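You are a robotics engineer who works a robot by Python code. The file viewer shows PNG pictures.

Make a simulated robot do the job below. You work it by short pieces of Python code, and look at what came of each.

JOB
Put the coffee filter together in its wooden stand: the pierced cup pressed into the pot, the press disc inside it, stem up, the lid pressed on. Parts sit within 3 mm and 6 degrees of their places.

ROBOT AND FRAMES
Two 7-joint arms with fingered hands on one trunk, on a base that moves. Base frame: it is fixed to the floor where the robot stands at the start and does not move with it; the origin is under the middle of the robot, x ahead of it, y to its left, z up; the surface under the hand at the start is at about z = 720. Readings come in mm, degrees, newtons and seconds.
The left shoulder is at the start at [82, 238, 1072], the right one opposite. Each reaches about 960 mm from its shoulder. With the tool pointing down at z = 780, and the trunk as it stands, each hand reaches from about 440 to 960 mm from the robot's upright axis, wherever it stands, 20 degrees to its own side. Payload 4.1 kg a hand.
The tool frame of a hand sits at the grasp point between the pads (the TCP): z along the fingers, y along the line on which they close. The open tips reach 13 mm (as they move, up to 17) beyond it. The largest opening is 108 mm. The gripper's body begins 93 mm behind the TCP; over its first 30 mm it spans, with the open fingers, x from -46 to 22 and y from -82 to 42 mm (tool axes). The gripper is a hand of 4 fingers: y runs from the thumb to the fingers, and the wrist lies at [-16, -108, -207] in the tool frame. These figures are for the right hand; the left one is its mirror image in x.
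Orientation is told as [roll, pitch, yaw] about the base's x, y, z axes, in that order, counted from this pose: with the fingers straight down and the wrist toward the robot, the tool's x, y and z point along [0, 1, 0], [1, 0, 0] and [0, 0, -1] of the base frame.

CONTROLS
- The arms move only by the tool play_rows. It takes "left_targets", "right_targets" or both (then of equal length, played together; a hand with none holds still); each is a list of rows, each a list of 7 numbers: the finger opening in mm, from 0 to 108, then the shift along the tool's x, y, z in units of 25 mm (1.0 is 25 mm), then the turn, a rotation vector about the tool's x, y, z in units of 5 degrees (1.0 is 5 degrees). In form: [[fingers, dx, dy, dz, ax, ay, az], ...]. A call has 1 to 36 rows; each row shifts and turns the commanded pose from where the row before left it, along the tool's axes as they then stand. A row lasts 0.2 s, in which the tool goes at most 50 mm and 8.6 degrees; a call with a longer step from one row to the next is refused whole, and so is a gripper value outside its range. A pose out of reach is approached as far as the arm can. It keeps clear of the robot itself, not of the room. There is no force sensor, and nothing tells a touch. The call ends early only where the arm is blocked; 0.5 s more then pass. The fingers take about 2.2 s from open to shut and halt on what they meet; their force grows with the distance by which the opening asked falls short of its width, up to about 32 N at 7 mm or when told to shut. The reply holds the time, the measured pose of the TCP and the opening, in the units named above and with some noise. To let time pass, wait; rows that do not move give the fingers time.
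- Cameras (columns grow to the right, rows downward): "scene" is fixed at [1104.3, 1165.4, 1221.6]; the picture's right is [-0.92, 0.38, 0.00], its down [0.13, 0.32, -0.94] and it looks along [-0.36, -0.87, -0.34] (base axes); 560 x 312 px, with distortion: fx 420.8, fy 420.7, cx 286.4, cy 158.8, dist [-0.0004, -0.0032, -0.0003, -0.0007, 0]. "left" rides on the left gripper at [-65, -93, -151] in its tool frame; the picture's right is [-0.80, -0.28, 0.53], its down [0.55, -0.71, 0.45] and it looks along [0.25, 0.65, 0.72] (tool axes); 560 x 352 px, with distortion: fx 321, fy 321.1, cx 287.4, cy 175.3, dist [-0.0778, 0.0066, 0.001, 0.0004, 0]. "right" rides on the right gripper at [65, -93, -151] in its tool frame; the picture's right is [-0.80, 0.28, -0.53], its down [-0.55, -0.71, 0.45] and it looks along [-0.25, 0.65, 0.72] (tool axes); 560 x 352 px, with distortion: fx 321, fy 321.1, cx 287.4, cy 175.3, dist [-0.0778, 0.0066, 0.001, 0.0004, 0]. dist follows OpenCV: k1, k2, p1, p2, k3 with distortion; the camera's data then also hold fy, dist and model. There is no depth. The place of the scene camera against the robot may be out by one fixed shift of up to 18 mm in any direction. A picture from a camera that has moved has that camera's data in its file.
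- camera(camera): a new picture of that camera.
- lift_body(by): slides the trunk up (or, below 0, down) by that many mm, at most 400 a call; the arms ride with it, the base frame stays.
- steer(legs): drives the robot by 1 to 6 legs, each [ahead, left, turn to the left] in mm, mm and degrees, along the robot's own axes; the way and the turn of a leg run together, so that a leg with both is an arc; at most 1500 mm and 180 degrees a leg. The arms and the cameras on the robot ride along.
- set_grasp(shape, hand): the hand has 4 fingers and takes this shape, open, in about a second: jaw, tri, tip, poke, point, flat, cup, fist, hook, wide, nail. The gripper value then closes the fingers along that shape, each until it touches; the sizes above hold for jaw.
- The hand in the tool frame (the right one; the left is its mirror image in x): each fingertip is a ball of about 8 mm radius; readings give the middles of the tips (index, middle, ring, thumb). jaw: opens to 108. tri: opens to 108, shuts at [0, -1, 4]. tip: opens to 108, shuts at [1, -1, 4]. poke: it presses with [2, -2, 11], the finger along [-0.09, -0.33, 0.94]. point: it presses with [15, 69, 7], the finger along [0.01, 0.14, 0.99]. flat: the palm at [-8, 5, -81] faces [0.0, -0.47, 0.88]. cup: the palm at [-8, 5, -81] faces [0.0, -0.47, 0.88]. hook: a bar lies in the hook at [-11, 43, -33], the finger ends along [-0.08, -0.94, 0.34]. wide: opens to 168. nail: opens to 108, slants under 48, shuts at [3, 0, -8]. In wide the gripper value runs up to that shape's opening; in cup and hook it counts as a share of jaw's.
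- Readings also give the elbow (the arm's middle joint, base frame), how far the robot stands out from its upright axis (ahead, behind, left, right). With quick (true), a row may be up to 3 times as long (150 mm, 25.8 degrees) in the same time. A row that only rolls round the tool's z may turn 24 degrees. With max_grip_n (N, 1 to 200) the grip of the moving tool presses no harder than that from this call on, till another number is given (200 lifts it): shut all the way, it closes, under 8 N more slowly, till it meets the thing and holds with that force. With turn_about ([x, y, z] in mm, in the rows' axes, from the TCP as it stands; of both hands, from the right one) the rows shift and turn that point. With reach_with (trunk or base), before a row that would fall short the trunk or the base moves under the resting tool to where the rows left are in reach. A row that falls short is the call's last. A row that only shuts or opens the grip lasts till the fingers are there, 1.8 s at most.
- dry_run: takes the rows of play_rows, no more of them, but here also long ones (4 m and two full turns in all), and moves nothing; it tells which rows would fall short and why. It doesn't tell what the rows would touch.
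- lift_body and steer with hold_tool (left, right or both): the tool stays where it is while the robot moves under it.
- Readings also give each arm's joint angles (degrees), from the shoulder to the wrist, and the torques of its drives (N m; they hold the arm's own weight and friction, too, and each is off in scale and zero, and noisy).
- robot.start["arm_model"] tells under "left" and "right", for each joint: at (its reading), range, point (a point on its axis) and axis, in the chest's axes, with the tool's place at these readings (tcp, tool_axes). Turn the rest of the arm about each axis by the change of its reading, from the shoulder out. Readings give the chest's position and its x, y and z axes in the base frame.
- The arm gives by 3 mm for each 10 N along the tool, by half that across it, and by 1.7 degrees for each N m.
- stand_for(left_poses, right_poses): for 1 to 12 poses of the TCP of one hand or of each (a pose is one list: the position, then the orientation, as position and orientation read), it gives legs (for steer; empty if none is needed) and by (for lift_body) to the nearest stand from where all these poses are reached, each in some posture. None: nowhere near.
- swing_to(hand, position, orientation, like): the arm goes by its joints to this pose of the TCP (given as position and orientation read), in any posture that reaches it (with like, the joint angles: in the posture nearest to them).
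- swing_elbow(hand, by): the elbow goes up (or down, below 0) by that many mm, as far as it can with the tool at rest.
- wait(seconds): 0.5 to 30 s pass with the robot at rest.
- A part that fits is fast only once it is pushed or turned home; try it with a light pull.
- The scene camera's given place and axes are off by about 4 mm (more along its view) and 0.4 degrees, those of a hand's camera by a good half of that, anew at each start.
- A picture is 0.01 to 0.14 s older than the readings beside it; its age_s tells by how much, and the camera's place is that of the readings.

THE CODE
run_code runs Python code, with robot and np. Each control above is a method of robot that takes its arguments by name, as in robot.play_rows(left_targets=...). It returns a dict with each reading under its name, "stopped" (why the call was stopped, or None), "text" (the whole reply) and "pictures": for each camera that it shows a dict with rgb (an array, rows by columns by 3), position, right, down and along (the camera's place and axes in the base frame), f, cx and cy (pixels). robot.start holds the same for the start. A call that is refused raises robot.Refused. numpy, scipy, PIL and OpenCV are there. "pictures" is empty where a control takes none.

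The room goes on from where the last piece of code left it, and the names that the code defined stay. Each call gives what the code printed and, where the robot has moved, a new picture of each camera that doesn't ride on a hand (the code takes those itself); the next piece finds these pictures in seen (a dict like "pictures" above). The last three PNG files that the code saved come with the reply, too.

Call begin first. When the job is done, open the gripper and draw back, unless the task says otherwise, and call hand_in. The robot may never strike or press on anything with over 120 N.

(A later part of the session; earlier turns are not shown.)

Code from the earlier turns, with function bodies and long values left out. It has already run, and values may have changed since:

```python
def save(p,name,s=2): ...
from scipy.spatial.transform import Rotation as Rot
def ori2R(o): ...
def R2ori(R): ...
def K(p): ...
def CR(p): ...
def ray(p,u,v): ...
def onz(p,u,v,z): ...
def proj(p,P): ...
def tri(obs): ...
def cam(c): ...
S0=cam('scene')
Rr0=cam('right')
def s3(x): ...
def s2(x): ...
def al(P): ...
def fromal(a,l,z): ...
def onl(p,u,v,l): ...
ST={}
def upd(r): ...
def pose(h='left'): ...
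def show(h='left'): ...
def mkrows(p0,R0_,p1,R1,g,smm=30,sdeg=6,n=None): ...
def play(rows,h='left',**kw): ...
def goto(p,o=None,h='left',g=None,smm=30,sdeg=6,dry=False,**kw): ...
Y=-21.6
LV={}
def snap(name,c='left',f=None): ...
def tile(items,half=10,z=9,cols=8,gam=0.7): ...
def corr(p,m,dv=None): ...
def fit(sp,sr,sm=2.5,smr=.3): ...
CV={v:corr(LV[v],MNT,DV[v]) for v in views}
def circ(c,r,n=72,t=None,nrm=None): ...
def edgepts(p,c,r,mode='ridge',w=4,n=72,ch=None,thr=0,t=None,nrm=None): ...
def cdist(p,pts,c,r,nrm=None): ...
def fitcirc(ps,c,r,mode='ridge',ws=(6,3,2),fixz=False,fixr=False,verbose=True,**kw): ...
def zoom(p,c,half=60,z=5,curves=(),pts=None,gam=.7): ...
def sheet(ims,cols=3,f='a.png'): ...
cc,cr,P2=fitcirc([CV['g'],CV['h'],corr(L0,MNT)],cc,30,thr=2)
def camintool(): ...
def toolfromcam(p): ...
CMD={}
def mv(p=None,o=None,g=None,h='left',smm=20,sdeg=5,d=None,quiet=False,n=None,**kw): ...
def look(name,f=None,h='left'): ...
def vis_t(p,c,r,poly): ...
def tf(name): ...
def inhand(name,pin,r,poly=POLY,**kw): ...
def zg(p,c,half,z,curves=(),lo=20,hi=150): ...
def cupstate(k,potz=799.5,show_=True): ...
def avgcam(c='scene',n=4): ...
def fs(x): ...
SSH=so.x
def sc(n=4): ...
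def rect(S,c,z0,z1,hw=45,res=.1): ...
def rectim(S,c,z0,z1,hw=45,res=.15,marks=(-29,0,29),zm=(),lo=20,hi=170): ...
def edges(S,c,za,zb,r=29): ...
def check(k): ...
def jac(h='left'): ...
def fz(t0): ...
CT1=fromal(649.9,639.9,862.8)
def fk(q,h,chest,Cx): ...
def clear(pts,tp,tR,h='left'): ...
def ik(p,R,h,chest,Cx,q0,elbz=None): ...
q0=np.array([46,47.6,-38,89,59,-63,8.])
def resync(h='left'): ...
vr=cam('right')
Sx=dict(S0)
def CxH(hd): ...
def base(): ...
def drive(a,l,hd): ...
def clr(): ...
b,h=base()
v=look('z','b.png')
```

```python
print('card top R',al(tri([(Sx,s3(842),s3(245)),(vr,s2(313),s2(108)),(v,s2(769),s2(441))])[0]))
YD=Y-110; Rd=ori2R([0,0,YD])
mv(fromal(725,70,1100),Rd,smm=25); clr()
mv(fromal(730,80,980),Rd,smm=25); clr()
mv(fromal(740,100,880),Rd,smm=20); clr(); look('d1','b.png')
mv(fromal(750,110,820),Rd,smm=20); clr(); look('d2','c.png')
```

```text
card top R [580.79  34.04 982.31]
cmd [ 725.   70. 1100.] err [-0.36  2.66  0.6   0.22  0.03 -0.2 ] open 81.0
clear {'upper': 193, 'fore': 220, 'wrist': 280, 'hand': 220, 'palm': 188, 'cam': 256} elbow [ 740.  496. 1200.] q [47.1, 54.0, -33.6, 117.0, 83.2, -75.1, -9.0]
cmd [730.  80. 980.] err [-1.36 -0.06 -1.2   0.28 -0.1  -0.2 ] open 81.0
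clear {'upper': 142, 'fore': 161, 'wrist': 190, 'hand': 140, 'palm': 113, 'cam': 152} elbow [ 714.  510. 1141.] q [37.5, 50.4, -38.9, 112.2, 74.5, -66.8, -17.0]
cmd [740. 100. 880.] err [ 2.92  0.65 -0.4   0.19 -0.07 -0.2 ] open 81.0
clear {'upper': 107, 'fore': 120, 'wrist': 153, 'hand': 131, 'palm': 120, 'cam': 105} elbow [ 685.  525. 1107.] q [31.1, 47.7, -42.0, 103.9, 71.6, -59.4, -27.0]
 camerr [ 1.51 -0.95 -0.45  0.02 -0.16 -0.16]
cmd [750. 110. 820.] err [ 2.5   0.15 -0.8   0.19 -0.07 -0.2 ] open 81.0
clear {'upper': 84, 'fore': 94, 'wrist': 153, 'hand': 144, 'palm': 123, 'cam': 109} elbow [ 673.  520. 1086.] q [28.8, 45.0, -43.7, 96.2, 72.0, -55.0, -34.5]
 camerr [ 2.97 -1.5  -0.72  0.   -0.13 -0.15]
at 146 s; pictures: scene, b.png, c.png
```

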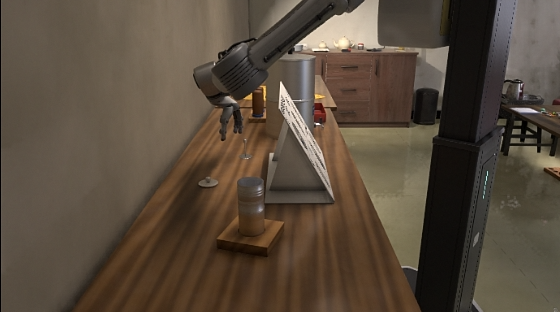

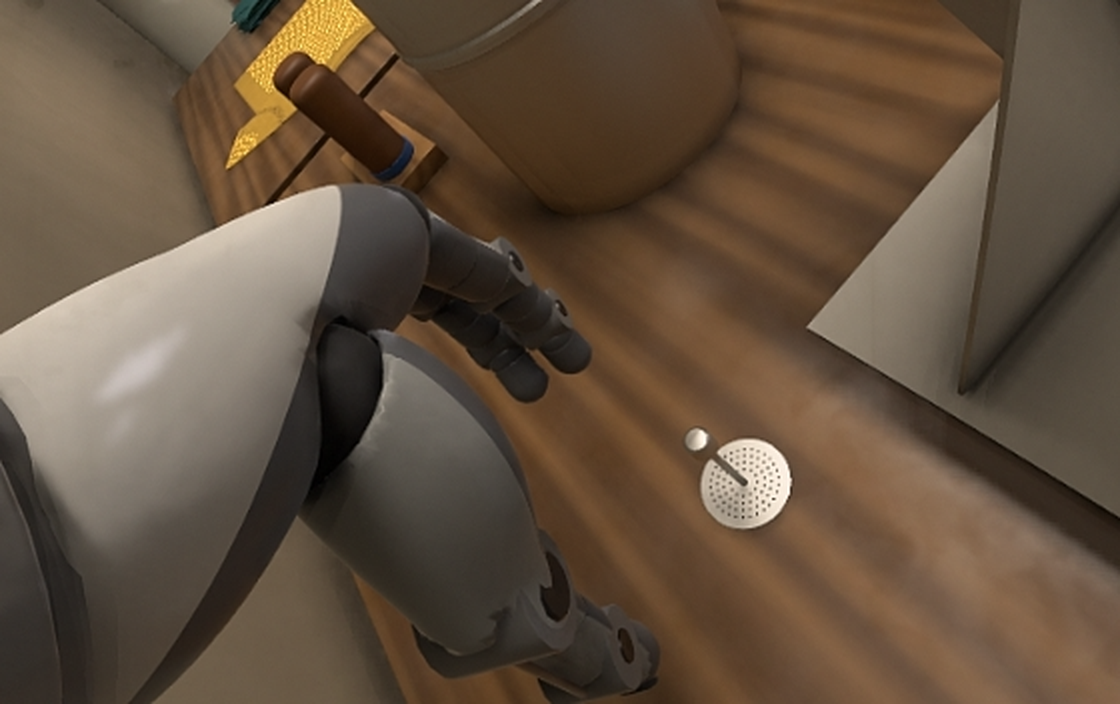

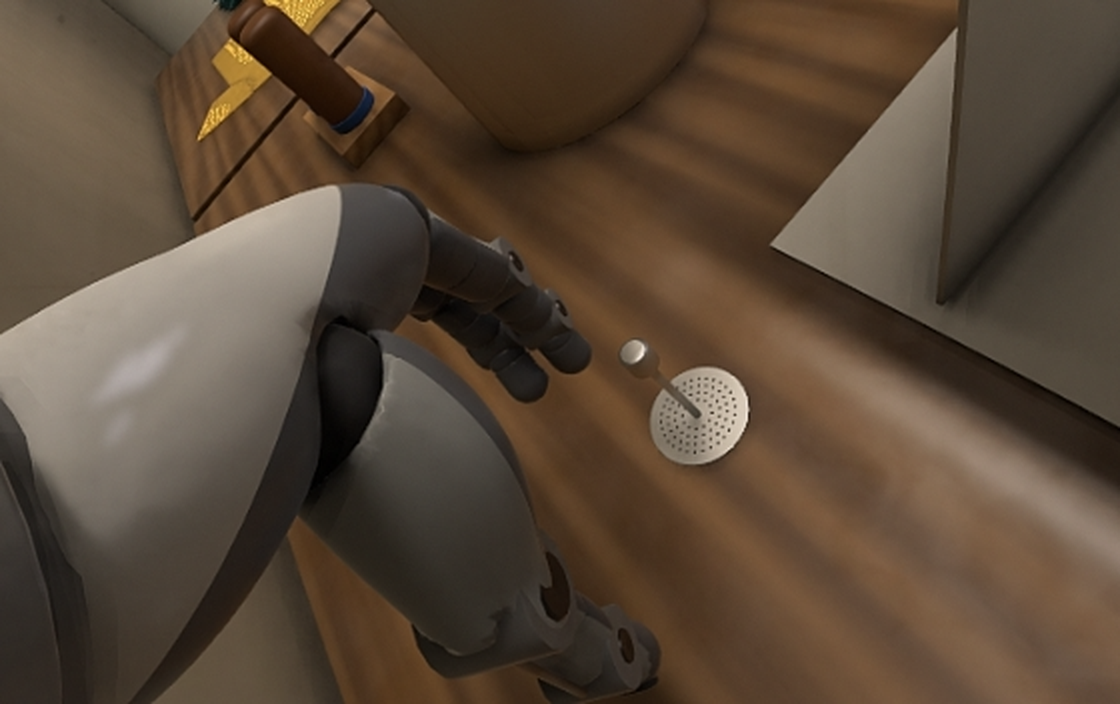

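```python
mv(fromal(725,50,830),[0,0,Y-125],smm=20); clr(); look('d3')
dc,res=tri([(CV['d1'],s2(746),s2(483)),(CV['d2'],s2(699),s2(415))]); print(al(dc))
dc=onz(CV['d1'],s2(746),s2(483),721.5)
for k in('d1','d2','d3'): fitcirc([CV[k]],dc,23,mode='down',fixz=True,ch=(0,0,1),thr=3)
dc,dr,_=fitcirc([CV[k] for k in('d1','d2','d3')],dc,23,mode='down',ch=(0,0,1),thr=3)
kt=np.r_[dc[:2],780]
ims=[zoom(CV[k],dc+[0,0,35],44,6,[circ(dc,dr),circ(kt,6,18),circ(kt-[0,0,12],6,18)]) for k in('d1','d2','d3')]
mv(fromal(760,60,840),Rd)
r=mv(g=30); print(r['left_fingertips'])
r=mv(g=10); print(r['left_fingertips']); look('d4','b.png')
sheet(ims)
```

```text
cmd [725.  50. 830.] err [ 0.7   2.32 -0.1   0.02 -0.14  0.1 ] open 81.1
clear {'upper': 83, 'fore': 99, 'wrist': 142, 'hand': 123, 'palm': 92, 'cam': 109} elbow [ 685.  455. 1094.] q [37.3, 38.8, -47.2, 89.3, 79.3, -61.3, -47.2]
 camerr [-0.32  0.88  0.28 -0.13 -0.07  0.25]
[709.79  64.09 719.28]
al [709.13  64.29 721.5 ] r 23.58 n [72] med 0.09
al [711.11  63.99 721.5 ] r 23.59 n [71] med 0.09
al [709.05  64.74 721.5 ] r 23.71 n [66] med 0.08
al [709.34  65.97 724.77] r 23.4 n [72, 54, 66] med 0.17
cmd [760.  60. 840.] err [ 0.79  0.95  0.8   0.03 -0.22 -0.2 ] open 81.1
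cmd [760.  60. 840.] err [ 0.36  0.67  0.5  -0.1  -0.28 -0.2 ] open 28.3
[[-8.8, 23.2, 4.8], [9.0, 22.3, 5.5], [26.8, -8.4, -60.0], [1.6, -22.9, 3.3]]
cmd [760.  60. 840.] err [ 0.36  0.67  0.5  -0.1  -0.28 -0.2 ] open 10.9
[[-8.8, 12.1, 3.3], [9.3, 12.9, 5.0], [26.8, -8.4, -60.0], [-0.1, -14.2, 3.3]]
 camerr [ 1.71  1.19  0.44 -0.17 -0.2   0.  ]
at 152 s; pictures: scene, b.png, a.png
```

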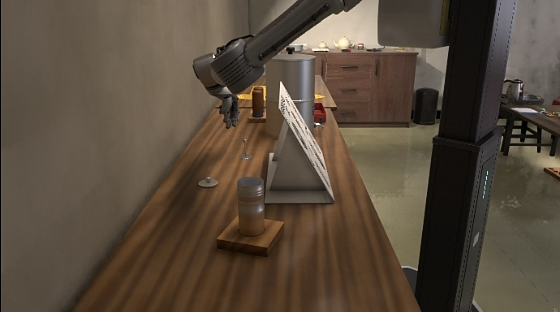

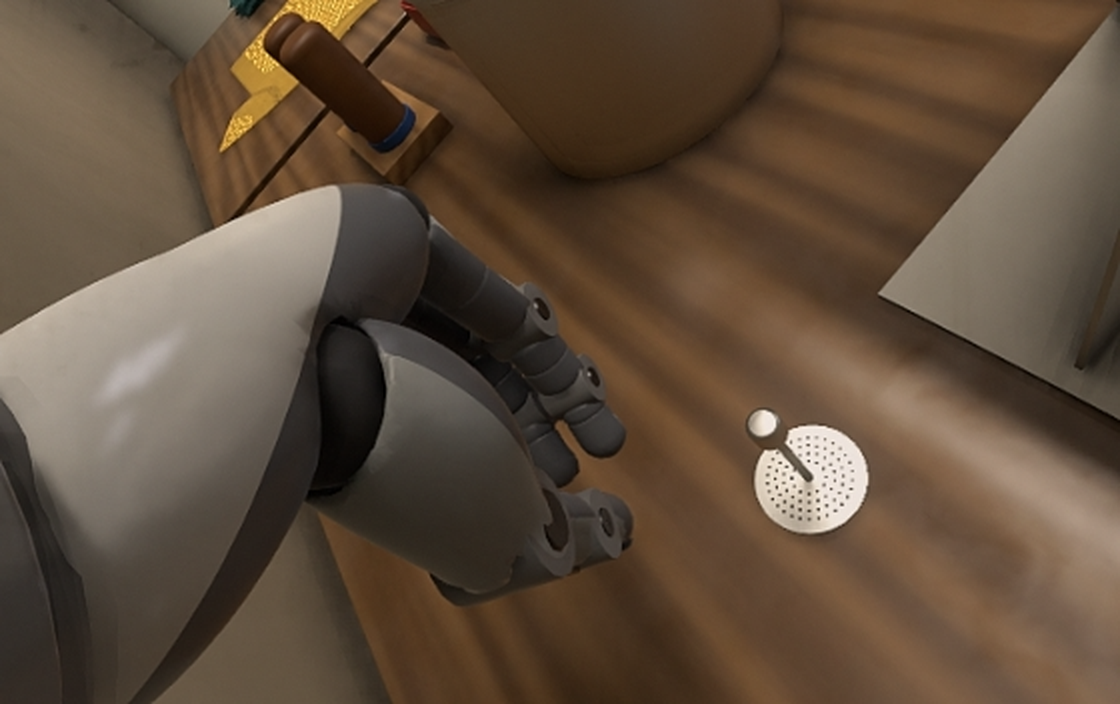

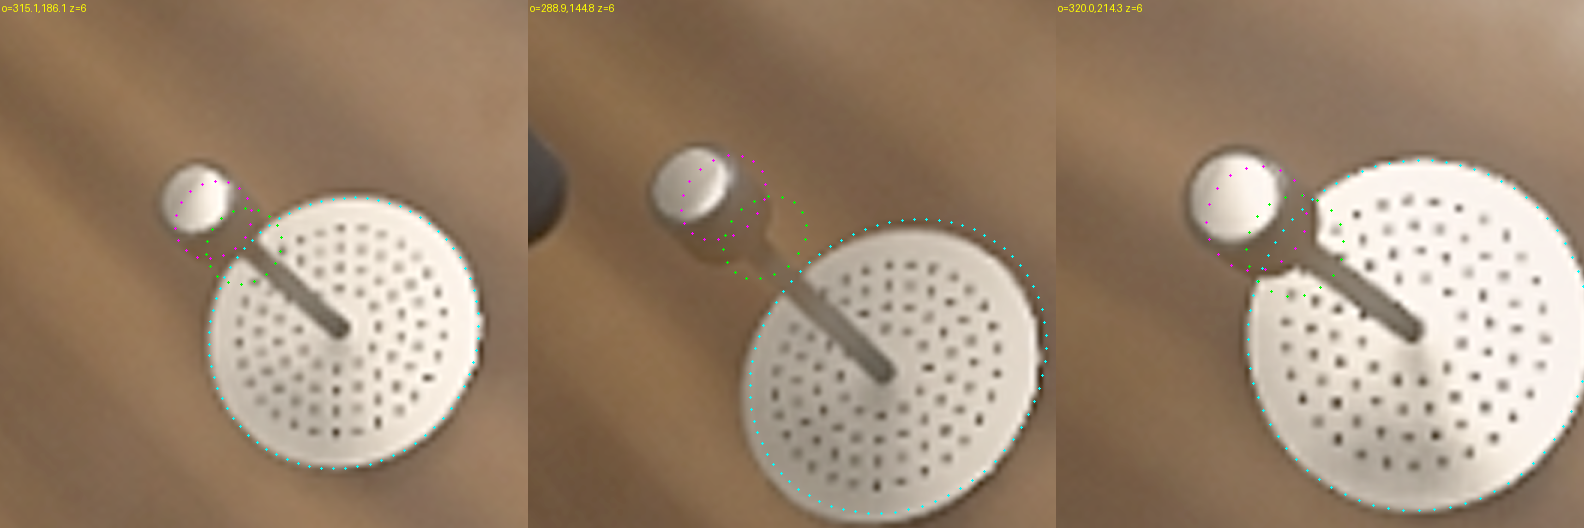

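```python
def onaxis(p,u,v,c):
    o,d=ray(p,u,v); t=(c[:2]-o[:2])@d[:2]/(d[:2]@d[:2]); return o+t*d
for k,(u,v_) in {'d1':(315.1+196/6,186.1+198/6),'d2':(288.9+163/6,144.8+184/6),'d3':(320+177/6,214.3+196/6),'d4':(s2(763),s2(422))}.items():
    c,_,_=fitcirc([CV[k]],np.r_[dc[:2],721.5],23.6,mode='down',fixz=True,ch=(0,0,1),thr=3); print(k,al(onaxis(CV[k],u,v_,c)))
DC=fromal(709.8,64.3,721.5)
r=mv(g=34)
mv(np.r_[DC[:2],812],Rd); v=look('d5','b.png'); clr()
c,_,_=fitcirc([v],DC,23.6,mode='down',fixz=True,fixr=True,ch=(0,0,1),thr=3); tp,tR=tf('d5'); print(tR.T@(c-tp))
zoom(v,c+[0,0,50],70,6,[circ(c,23.6),circ(c+[0,0,63],6,18),circ(c+[0,0,51],6,18)]).save('a.png')
```

```text
al [709.11  64.29 721.5 ] r 23.58 n [72] med 0.09
d1 [708.56  64.3  784.83]
al [711.11  63.99 721.5 ] r 23.59 n [71] med 0.09
d2 [710.81  64.01 784.18]
al [709.06  64.75 721.5 ] r 23.71 n [66] med 0.08
d3 [708.65  64.81 785.02]
al [710.24  65.28 721.5 ] r 23.66 n [67] med 0.08
d4 [709.57  65.41 784.64]
cmd [760.  60. 840.] err [ 0.36  0.67  0.5  -0.1  -0.28 -0.2 ] open 32.5
cmd [709.8  64.3 812. ] err [ 0.25 -0.43  0.1  -0.01 -0.32 -0.1 ] open 32.7
 camerr [ 0.49 -0.65  0.15 -0.11 -0.22 -0.04]
clear {'upper': 54, 'fore': 68, 'wrist': 112, 'hand': 101, 'palm': 81, 'cam': 68} elbow [ 662.  489. 1068.] q [30.0, 39.4, -46.9, 96.7, 64.3, -54.5, -27.3]
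al [709.59  65.11 721.5 ] r 23.6 n [71] med 0.1
[-1.55 -1.18 90.64]
at 155 s; pictures: scene, b.png, a.png
```

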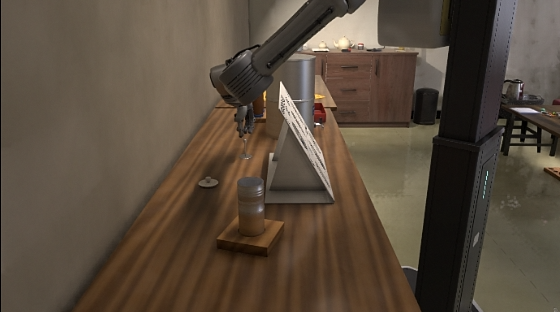

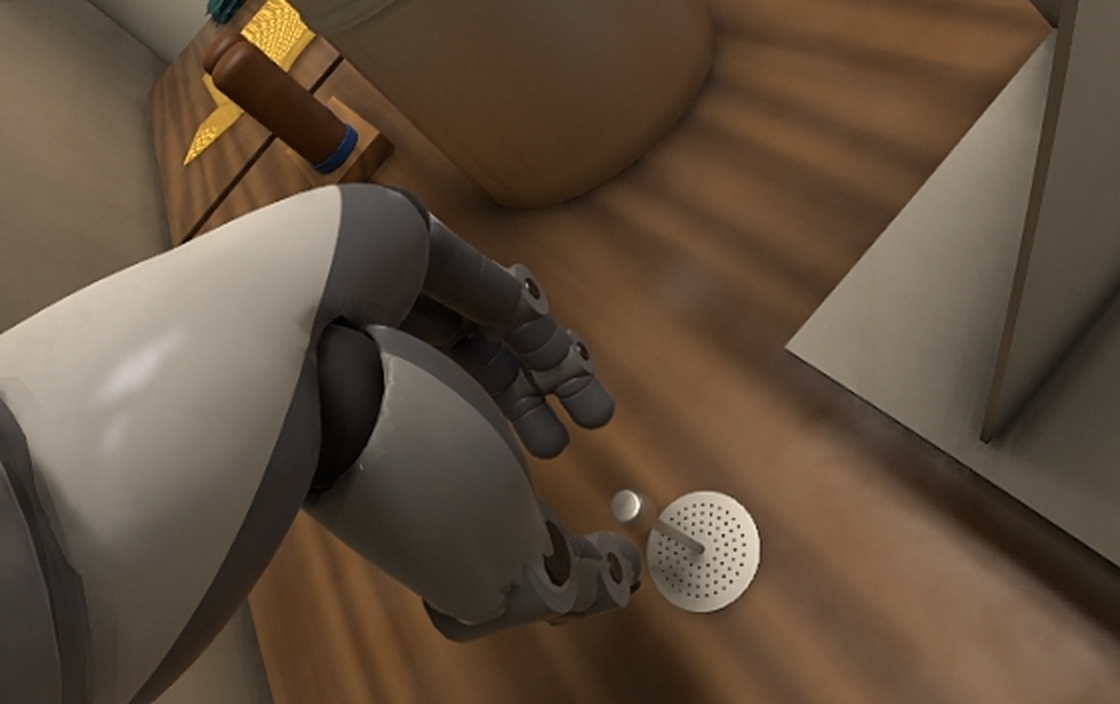

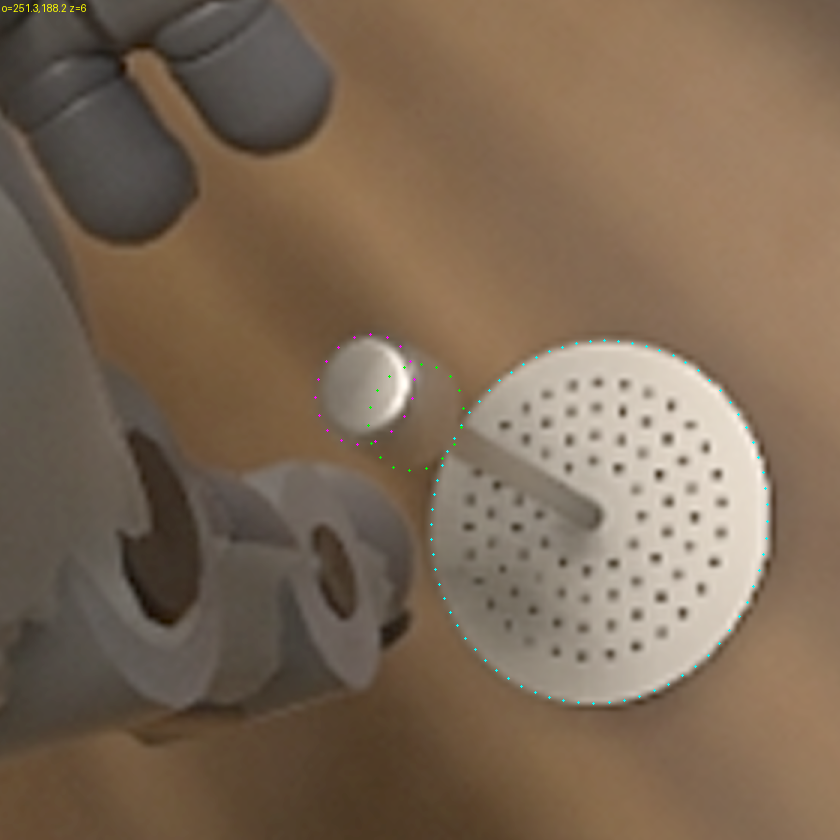

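```python
mv(np.r_[(CMD['left'][0]+Rd@[-1.6,-.6,0])[:2],784],smm=8); v=look('d6','b.png'); clr()
def knob(k,c,hw=50,z=8):
    v=CV[k]; tp,tR=tf(k); ft=np.array(ST['left_fingertips']); tips=tp+ft@tR.T
    return zoom(v,c+[0,0,35],hw,z,[circ(c,23.6),circ(c+[0,0,63],6,18),circ(c+[0,0,51],6,18),tips])
c,_,_=fitcirc([v],DC,23.6,mode='down',fixz=True,fixr=True,ch=(0,0,1),thr=3); tp,tR=tf('d6'); print(tR.T@(c+[0,0,58]-tp))
knob('d6',c,66,7).save('a.png')
```

```text
cmd [708.5   65.41 784.  ] err [-1.06  0.44 -1.3  -0.07 -0.19 -0.2 ] open 32.7
 camerr [-0.85 -2.16 -1.08 -0.21 -0.18 -0.05]
clear {'upper': 41, 'fore': 55, 'wrist': 115, 'hand': 93, 'palm': 73, 'cam': 71} elbow [ 654.  484. 1056.] q [29.2, 37.7, -47.9, 93.0, 64.1, -52.1, -30.1]
al [708.11  63.48 721.5 ] r 23.6 n [63] med 0.11
[ 0.34 -0.38  3.42]
at 156 s; pictures: scene, b.png, a.png
```

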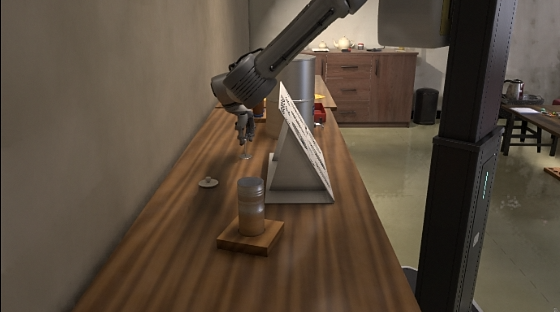

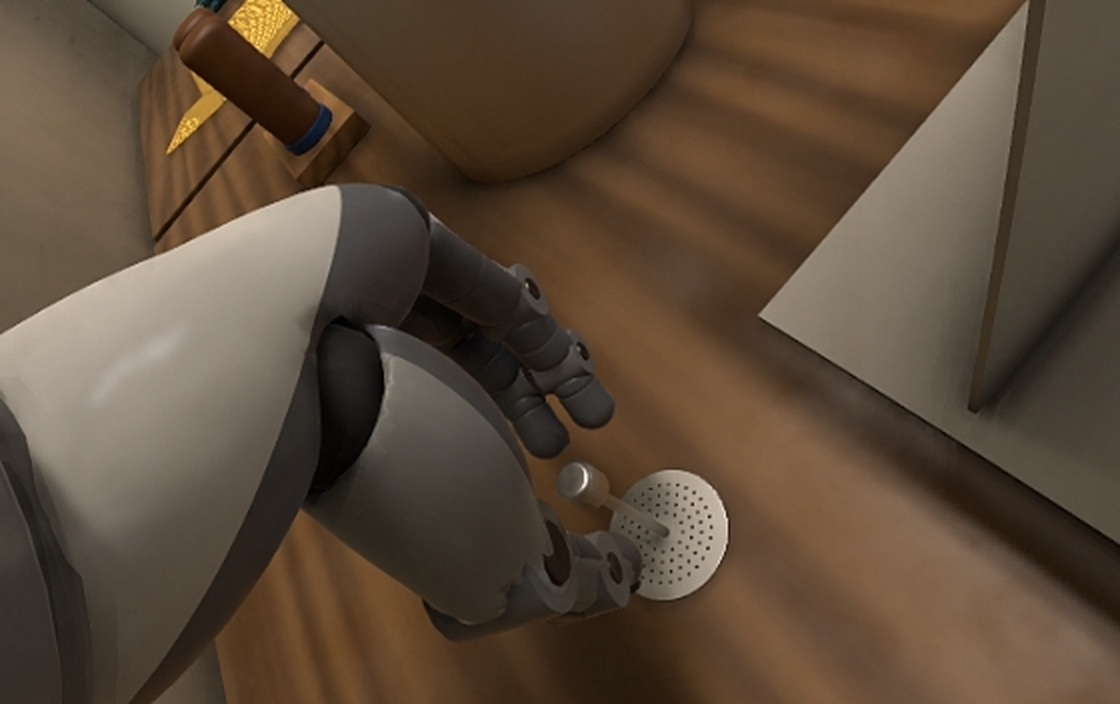

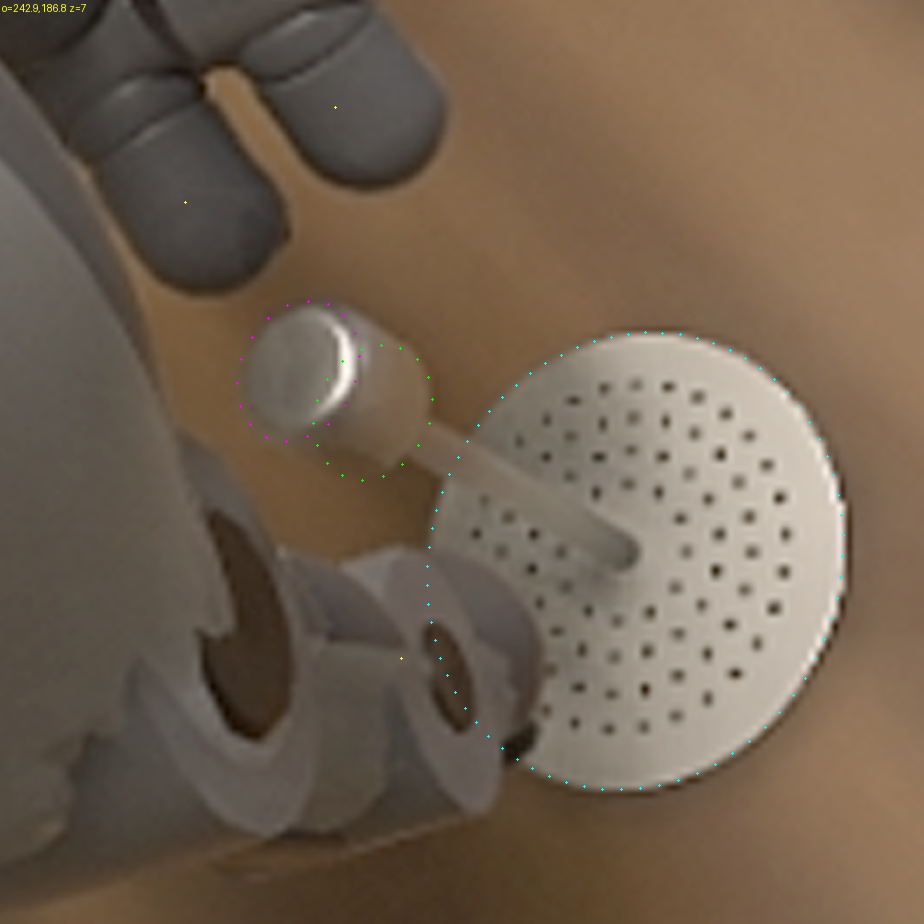

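```python
mv(g=20); r=mv(g=0,max_grip_n=7); upd(robot.wait(seconds=1)); print(ST['left_fingertips'],ST['left_opening'])
v=look('d7'); c,_,_=fitcirc([v],c,23.6,mode='down',fixz=True,fixr=True,ch=(0,0,1),thr=3); tp,tR=tf('d7'); din=tR.T@(c-tp); print(din)
i1=knob('d7',c,57,7)
mv(d=(0,0,8),smm=4); mv(d=(0,0,32),smm=8); print(ST['left_fingertips'])
v=look('d8'); tp,tR=tf('d8'); c,_,_=fitcirc([v],tp+tR@din,23.6,mode='down',fixz=True,fixr=True,ch=(0,0,1),thr=3); print(tR.T@(c-tp))
sheet([i1,knob('d8',c,57,7)])
```

```text
cmd [708.5   65.41 784.  ] err [-0.71  0.36 -1.2  -0.1  -0.28 -0.2 ] open 21.0
cmd [708.5   65.41 784.  ] err [-0.71  0.36 -1.1  -0.1  -0.28 -0.2 ] open 3.5
[[-9.4, 7.2, 4.1], [10.9, 9.2, 4.9], [27.2, -5.9, -68.6], [-0.3, -11.9, 3.3]] 3.5
 camerr [-0.87 -2.07 -1.18 -0.21 -0.19 -0.05]
al [707.86  64.38 721.5 ] r 23.6 n [66] med 0.19
[-0.41 -1.19 61.32]
cmd [708.5   65.41 792.  ] err [ 0.01 -0.64 -1.2  -0.1  -0.28 -0.2 ] open 3.3
cmd [708.5   65.41 824.  ] err [ 0.47 -0.46 -0.9  -0.1  -0.28 -0.2 ] open 3.6
[[-9.4, 7.2, 4.1], [10.4, 9.0, 3.6], [26.6, -4.9, -68.5], [-0.3, -11.9, 3.3]]
 camerr [-0.79  0.55 -0.01 -0.19 -0.22  0.06]
al [709.34  67.11 762.67] r 23.6 n [66] med 0.22
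[ 0.85 -1.74 61.32]
at 163 s; pictures: scene, a.png
```

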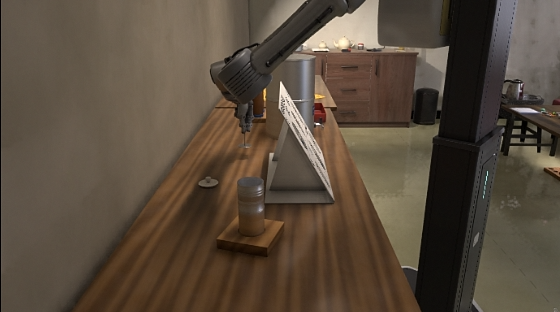

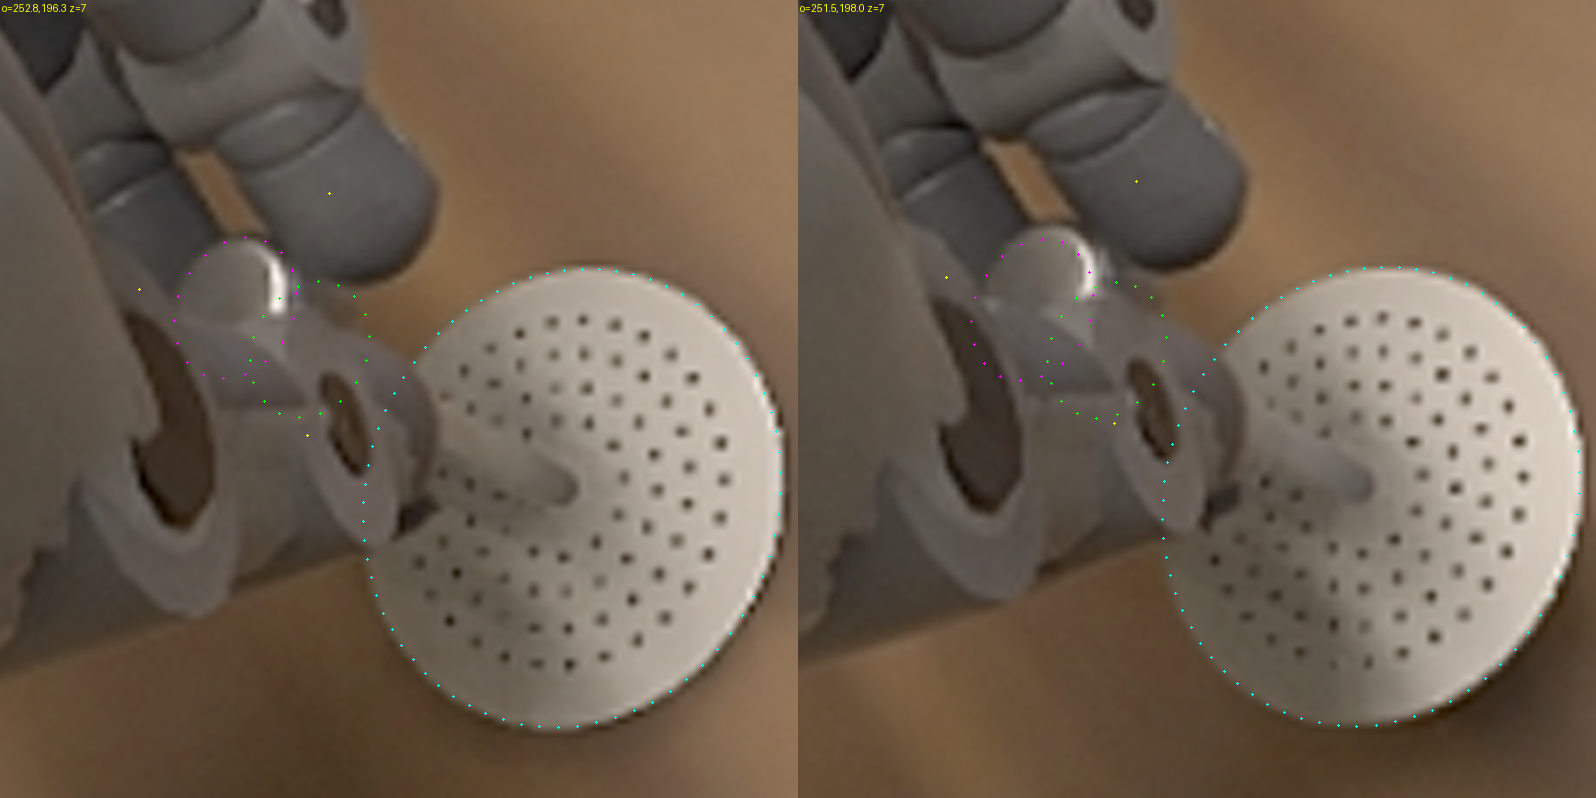

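```python
def disc_in(k):
    v=look(k); tp,tR=tf(k); c,_,P=fitcirc([v],tp+tR@din,23.6,mode='down',fixz=True,fixr=True,ch=(0,0,1),thr=3); print('  in tool',tR.T@(c-tp)); return c
mv(fromal(715,70,960),smm=15); clr()
mv(fromal(680,90,1130),[0,0,Y-95],smm=18); clr(); disc_in('d9')
b,h=base(); d_=CxH(h).T@(fromal(10,400,0)-b)
upd(robot.steer(legs=[[float(d_[0]),float(d_[1]),0],[0,0,40]])); resync(); print(al(base()[0]),base()[1]); show(); clr()
c=disc_in('d10'); save(LV['d10'],'b.png')
```

```text
cmd [715.  70. 960.] err [-0.62  0.86 -0.7  -0.06  0.13 -0.  ] open 3.5
clear {'upper': 126, 'fore': 144, 'wrist': 166, 'hand': 119, 'palm': 94, 'cam': 128} elbow [ 703.  504. 1127.] q [36.3, 48.1, -40.5, 112.1, 71.1, -65.4, -15.9]
cmd [ 680.   90. 1130.] err [ 1.36  1.23 -0.7  -0.1   0.01 -0.2 ] open 3.8
clear {'upper': 188, 'fore': 214, 'wrist': 277, 'hand': 220, 'palm': 196, 'cam': 265} elbow [ 736.  511. 1193.] q [44.2, 55.0, -31.1, 131.3, 71.4, -78.8, 16.8]
 camerr [ 2.02  0.86  0.36 -0.31 -0.11 -0.21]
al [ 681.53   93.47 1069.04] r 23.6 n [54] med 0.33
  in tool [-0.87 -2.88 61.31]
[ 12.03 399.91   0.  ] -21.7
left [ 729.4  307.6 1128.8] al [ 564.94  554.51 1128.8 ] [0.1, -0.1, -76.4] open 4.6 q [44.2, 55.0, -31.2, 131.2, 71.4, -78.7, 16.8] elb [ 333.61  909.8  1192.1 ] base [158.4, 367.4, -21.7] chest [162.2, 365.8, 1317.5]
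clear {'upper': 489, 'fore': 363, 'wrist': 304, 'hand': 225, 'palm': 183, 'cam': 316} elbow [ 334.  910. 1192.] q [44.2, 55.0, -31.2, 131.2, 71.4, -78.7, 16.8]
 camerr [-0.22 -0.33  0.11 -0.08 -0.03  0.02]
al [ 562.68  555.24 1067.71] r 23.6 n [62] med 0.33
  in tool [-0.74 -2.48 61.31]
at 174 s; pictures: scene, b.png
```

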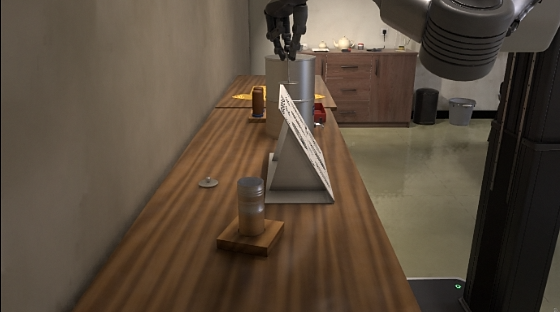

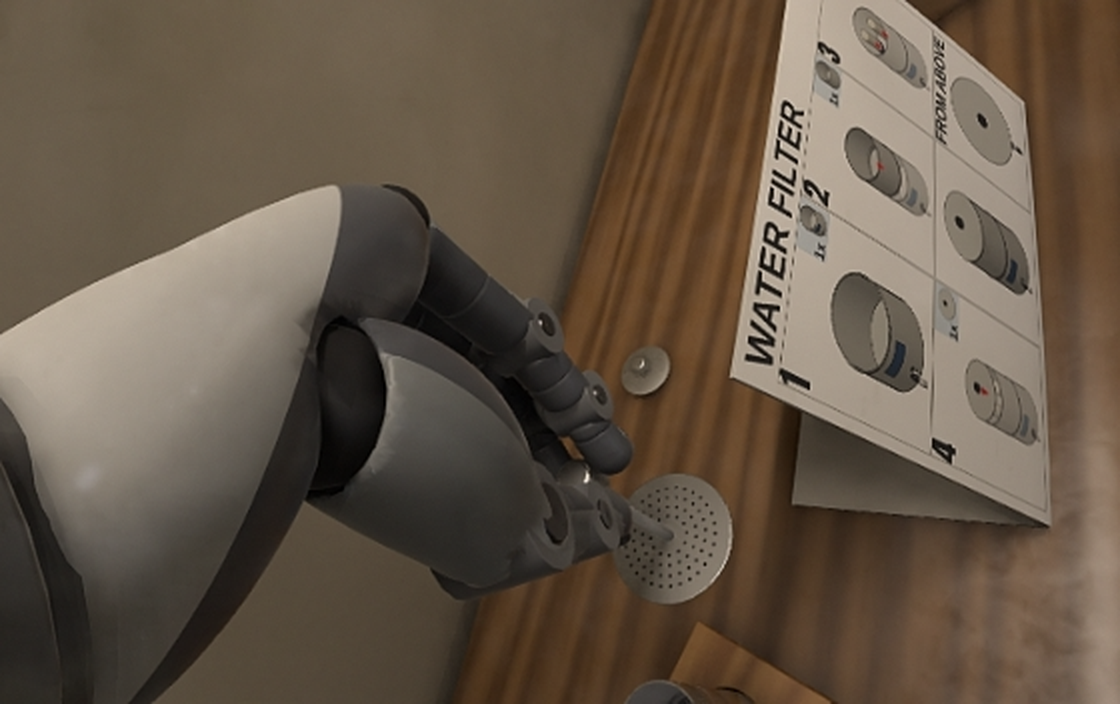

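```python
Rp=ori2R([0,0,Y-8])
mv(fromal(640,690,1050),Rp,smm=18); mv(fromal(640,700,950),Rp,smm=18); clr()
c=disc_in('e1'); v=CV['e1']; c1,_,_=fitcirc([v],CT1,cr,fixr=True,thr=2)
tp,tR=tf('e1'); din=tR.T@(c-tp)
mv(np.r_[(c1-Rp@din)[:2],945],Rp,smm=12)
c=disc_in('e2'); v=CV['e2']; c2,_,_=fitcirc([v],c1,cr,fixr=True,fixz=True,thr=2,ws=(3,2))
S=sc()
sheet([zoom(v,c,57,7,[circ(c,23.6),circ(c2,cr)]),rectim(S,CT1,830,990,res=.2,hw=60)])
```

```text
cmd [ 640.  690. 1050.] err [-0.97  1.18  0.1   0.03  0.2  -0.1 ] open 2.7
cmd [640. 700. 950.] err [ 0.07  0.52 -0.9   0.14  0.28 -0.1 ] open 3.2
clear {'upper': 505, 'fore': 283, 'wrist': 249, 'hand': 223, 'palm': 223, 'cam': 196} elbow [ 250.  917. 1102.] q [24.3, 51.1, -34.7, 113.7, 32.4, -69.5, 41.9]
 camerr [ 1.09  0.49 -0.98  0.15 -0.09 -0.04]
al [638.31 700.41 887.7 ] r 23.6 n [65] med 0.2
  in tool [-0.65 -2.82 61.31]
al [650.93 639.11 863.27] r 28.12 n [72] med 0.01
cmd [653.81 639.36 945.  ] err [ 0.89  1.67  0.7   0.11  0.08 -0.2 ] open 2.3
 camerr [-0.5   1.42 -0.33  0.21  0.02 -0.09]
al [649.6  640.91 883.35] r 23.6 n [63] med 0.2
  in tool [-0.62 -3.64 61.31]
al [648.59 640.34 863.27] r 28.12 n [64] med 0.09
at 181 s; pictures: scene, a.png
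```

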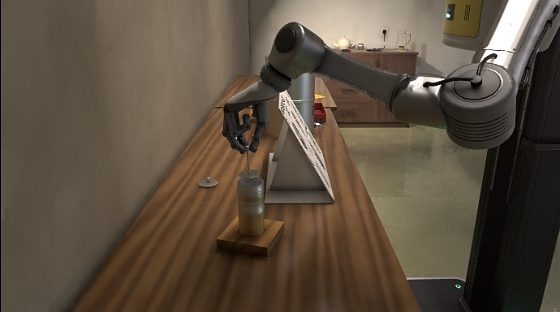

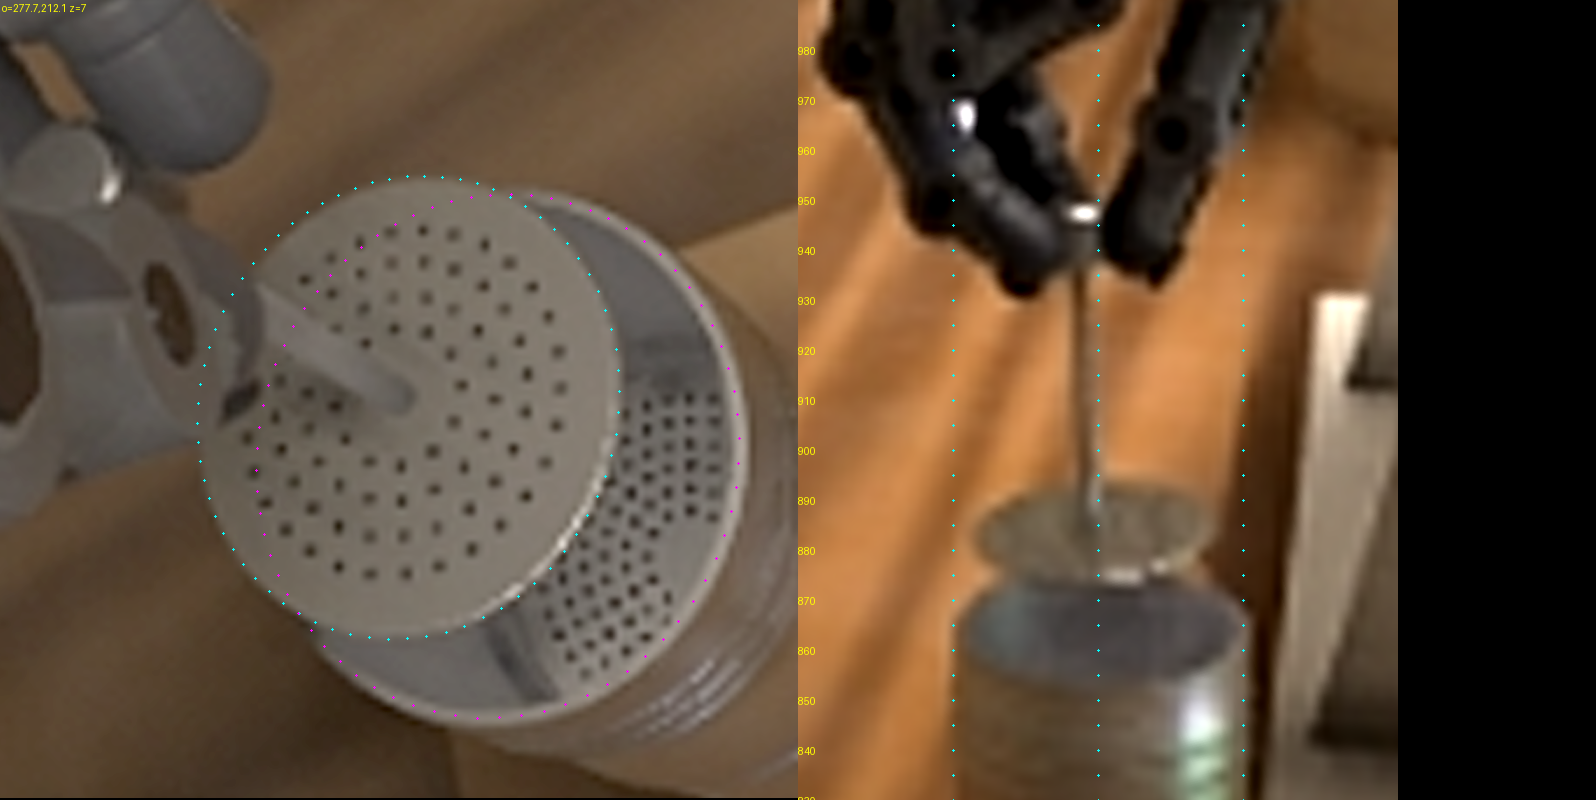

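```python
tp,tR=tf('e2'); din=tR.T@(c-tp)
D0=CMD['left'][0]+Rp@din+fromal(-1.1,-.5,0)
Rq=Rp@Rot.from_euler('x',-4.5,degrees=True).as_matrix()
D0[2]=870
mv(D0-Rq@din,Rq,smm=5,sdeg=1.5)
def dcheck(k,z0=830,z1=990):
    c=disc_in(k); v=CV[k]; c2,_,_=fitcirc([v],CT1,cr,fixr=True,fixz=True,thr=2,ws=(4,3,2)); print('  disc-cup',al(c-c2))
    S=sc(); sheet([zoom(v,c+[0,0,10],57,7,[circ(c,23.6),circ(c2,cr)]),rectim(S,CT1,z0,z1,res=.2,hw=60)]); return c,c2
c,c2=dcheck('e3')
```

```text
cmd [647.94 639.53 931.41] err [ 1.52  0.6  -0.31  0.32  0.16  0.02] open 2.5
 camerr [-0.51  0.89 -0.43  0.14  0.07 -0.07]
al [648.73 639.52 869.56] r 23.6 n [61] med 0.26
  in tool [-0.84 -3.31 61.34]
al [648.78 640.16 862.8 ] r 28.12 n [65] med 0.21
  disc-cup [-0.04 -0.63  6.76]
at 183 s; pictures: scene, a.png
```

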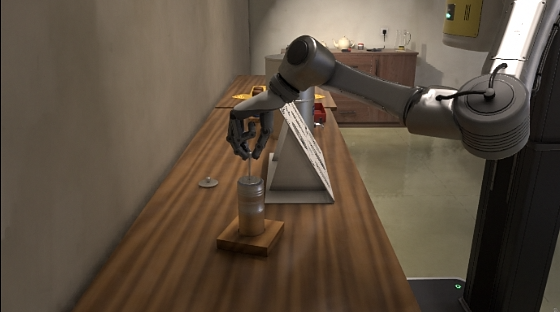

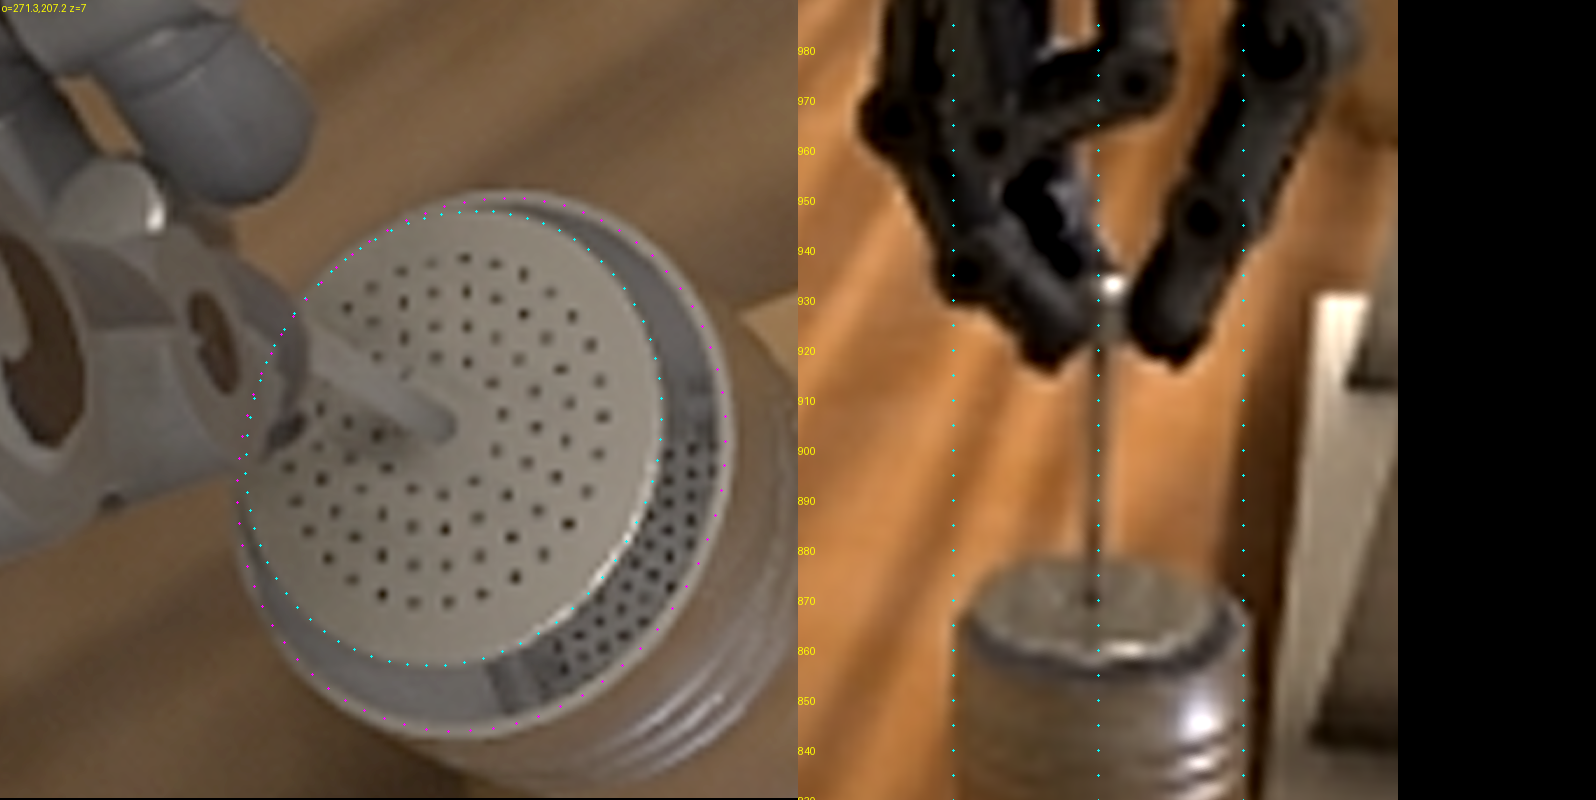

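```python
mv(d=(-.6,.5,-25),smm=5); mv(d=(0,0,-33),smm=5)
v=look('e4'); c2,_,_=fitcirc([v],CT1,cr,fixr=True,fixz=True,thr=2,ws=(4,3,2)); tp,tR=tf('e4'); print('disc-cup',al(tp+tR@din-c2))
S=sc(); sheet([zoom(v,c2,57,7,[circ(tp+tR@din,23.6),circ(c2,cr)]),rectim(S,CT1,810,930,res=.15,hw=55)])
```

```text
cmd [647.34 640.03 906.41] err [-0.01  0.33 -1.41  0.23  0.17  0.02] open 2.3
cmd [647.34 640.03 873.41] err [-0.22  0.58 -0.41  0.23  0.17  0.02] open 2.8
 camerr [ 0.24  1.57 -0.01  0.21 -0.06  0.02]
al [651.03 639.73 862.8 ] r 28.12 n [49] med 0.26
disc-cup [ -2.3    1.33 -50.81]
at 187 s; pictures: scene, a.png
```

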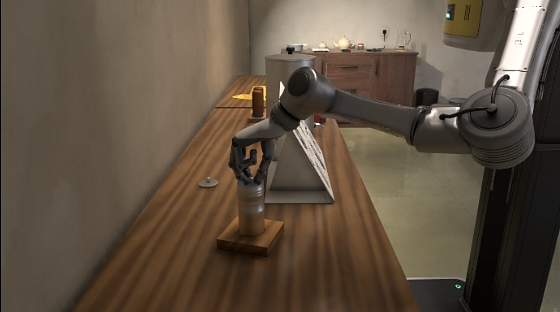

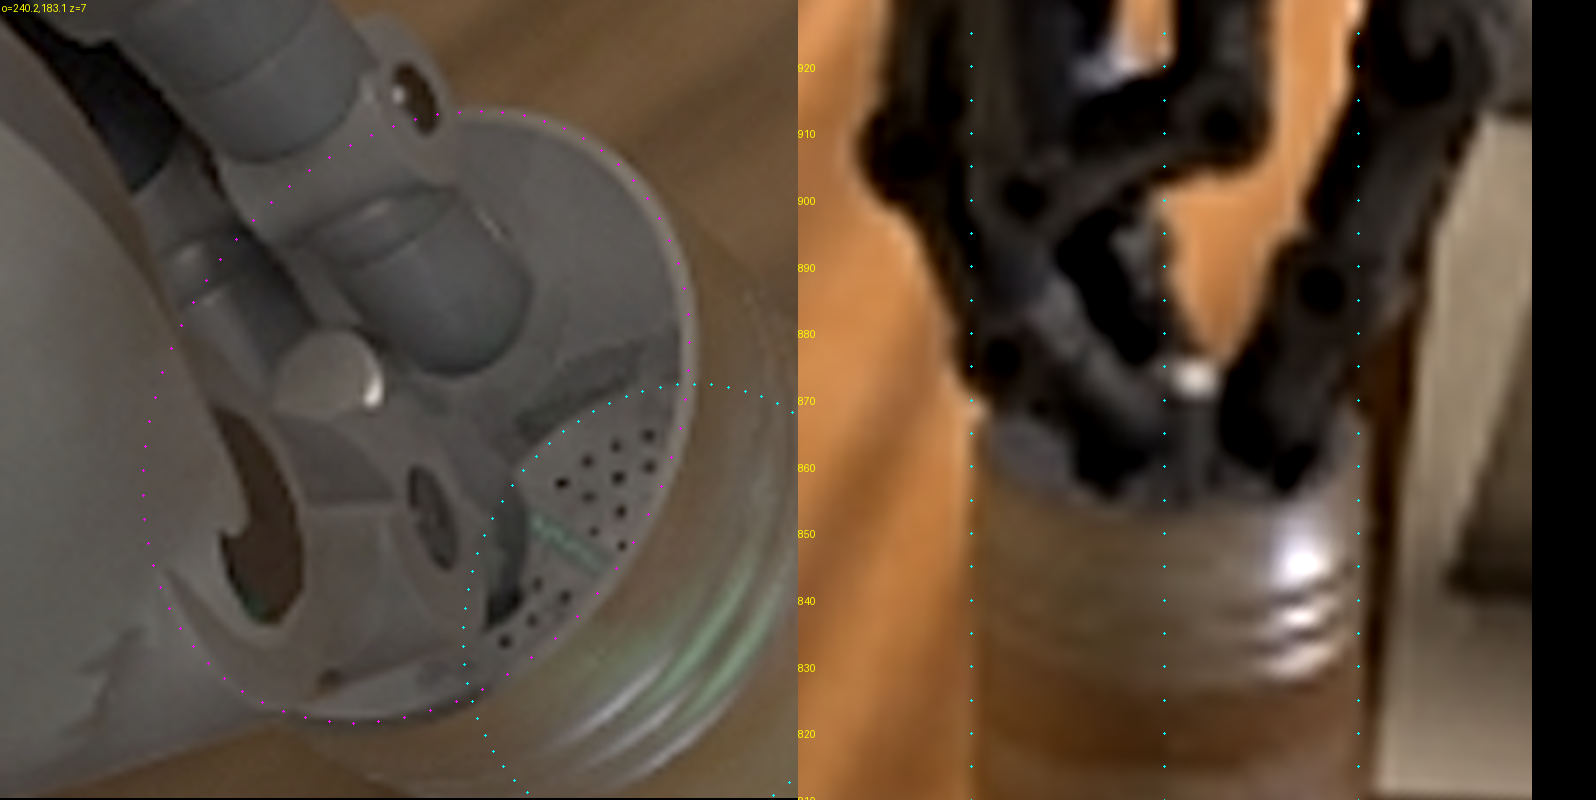

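```python
mv(d=(1.0,-1.0,-9),smm=2); upd(robot.wait(seconds=.5))
v=look('e5'); c2,_,_=fitcirc([v],CT1,cr,fixr=True,fixz=True,thr=2,ws=(4,3,2)); tp,tR=tf('e5'); print('disc-cup',al(tp+tR@din-c2))
S=sc(); sheet([zoom(v,c2,57,7,[circ(tp+tR@din,23.6),circ(c2,cr)]),rectim(S,CT1,810,930,res=.15,hw=55)])
```

```text
cmd [648.34 639.03 864.41] err [-1.18  0.94 -0.31  0.32  0.16  0.02] open 2.8
 camerr [-0.4   1.51  0.76  0.31  0.04 -0.09]
al [650.45 639.36 862.8 ] r 28.12 n [39] med 0.4
disc-cup [ -1.47   0.73 -59.04]
at 189 s; pictures: scene, a.png
```

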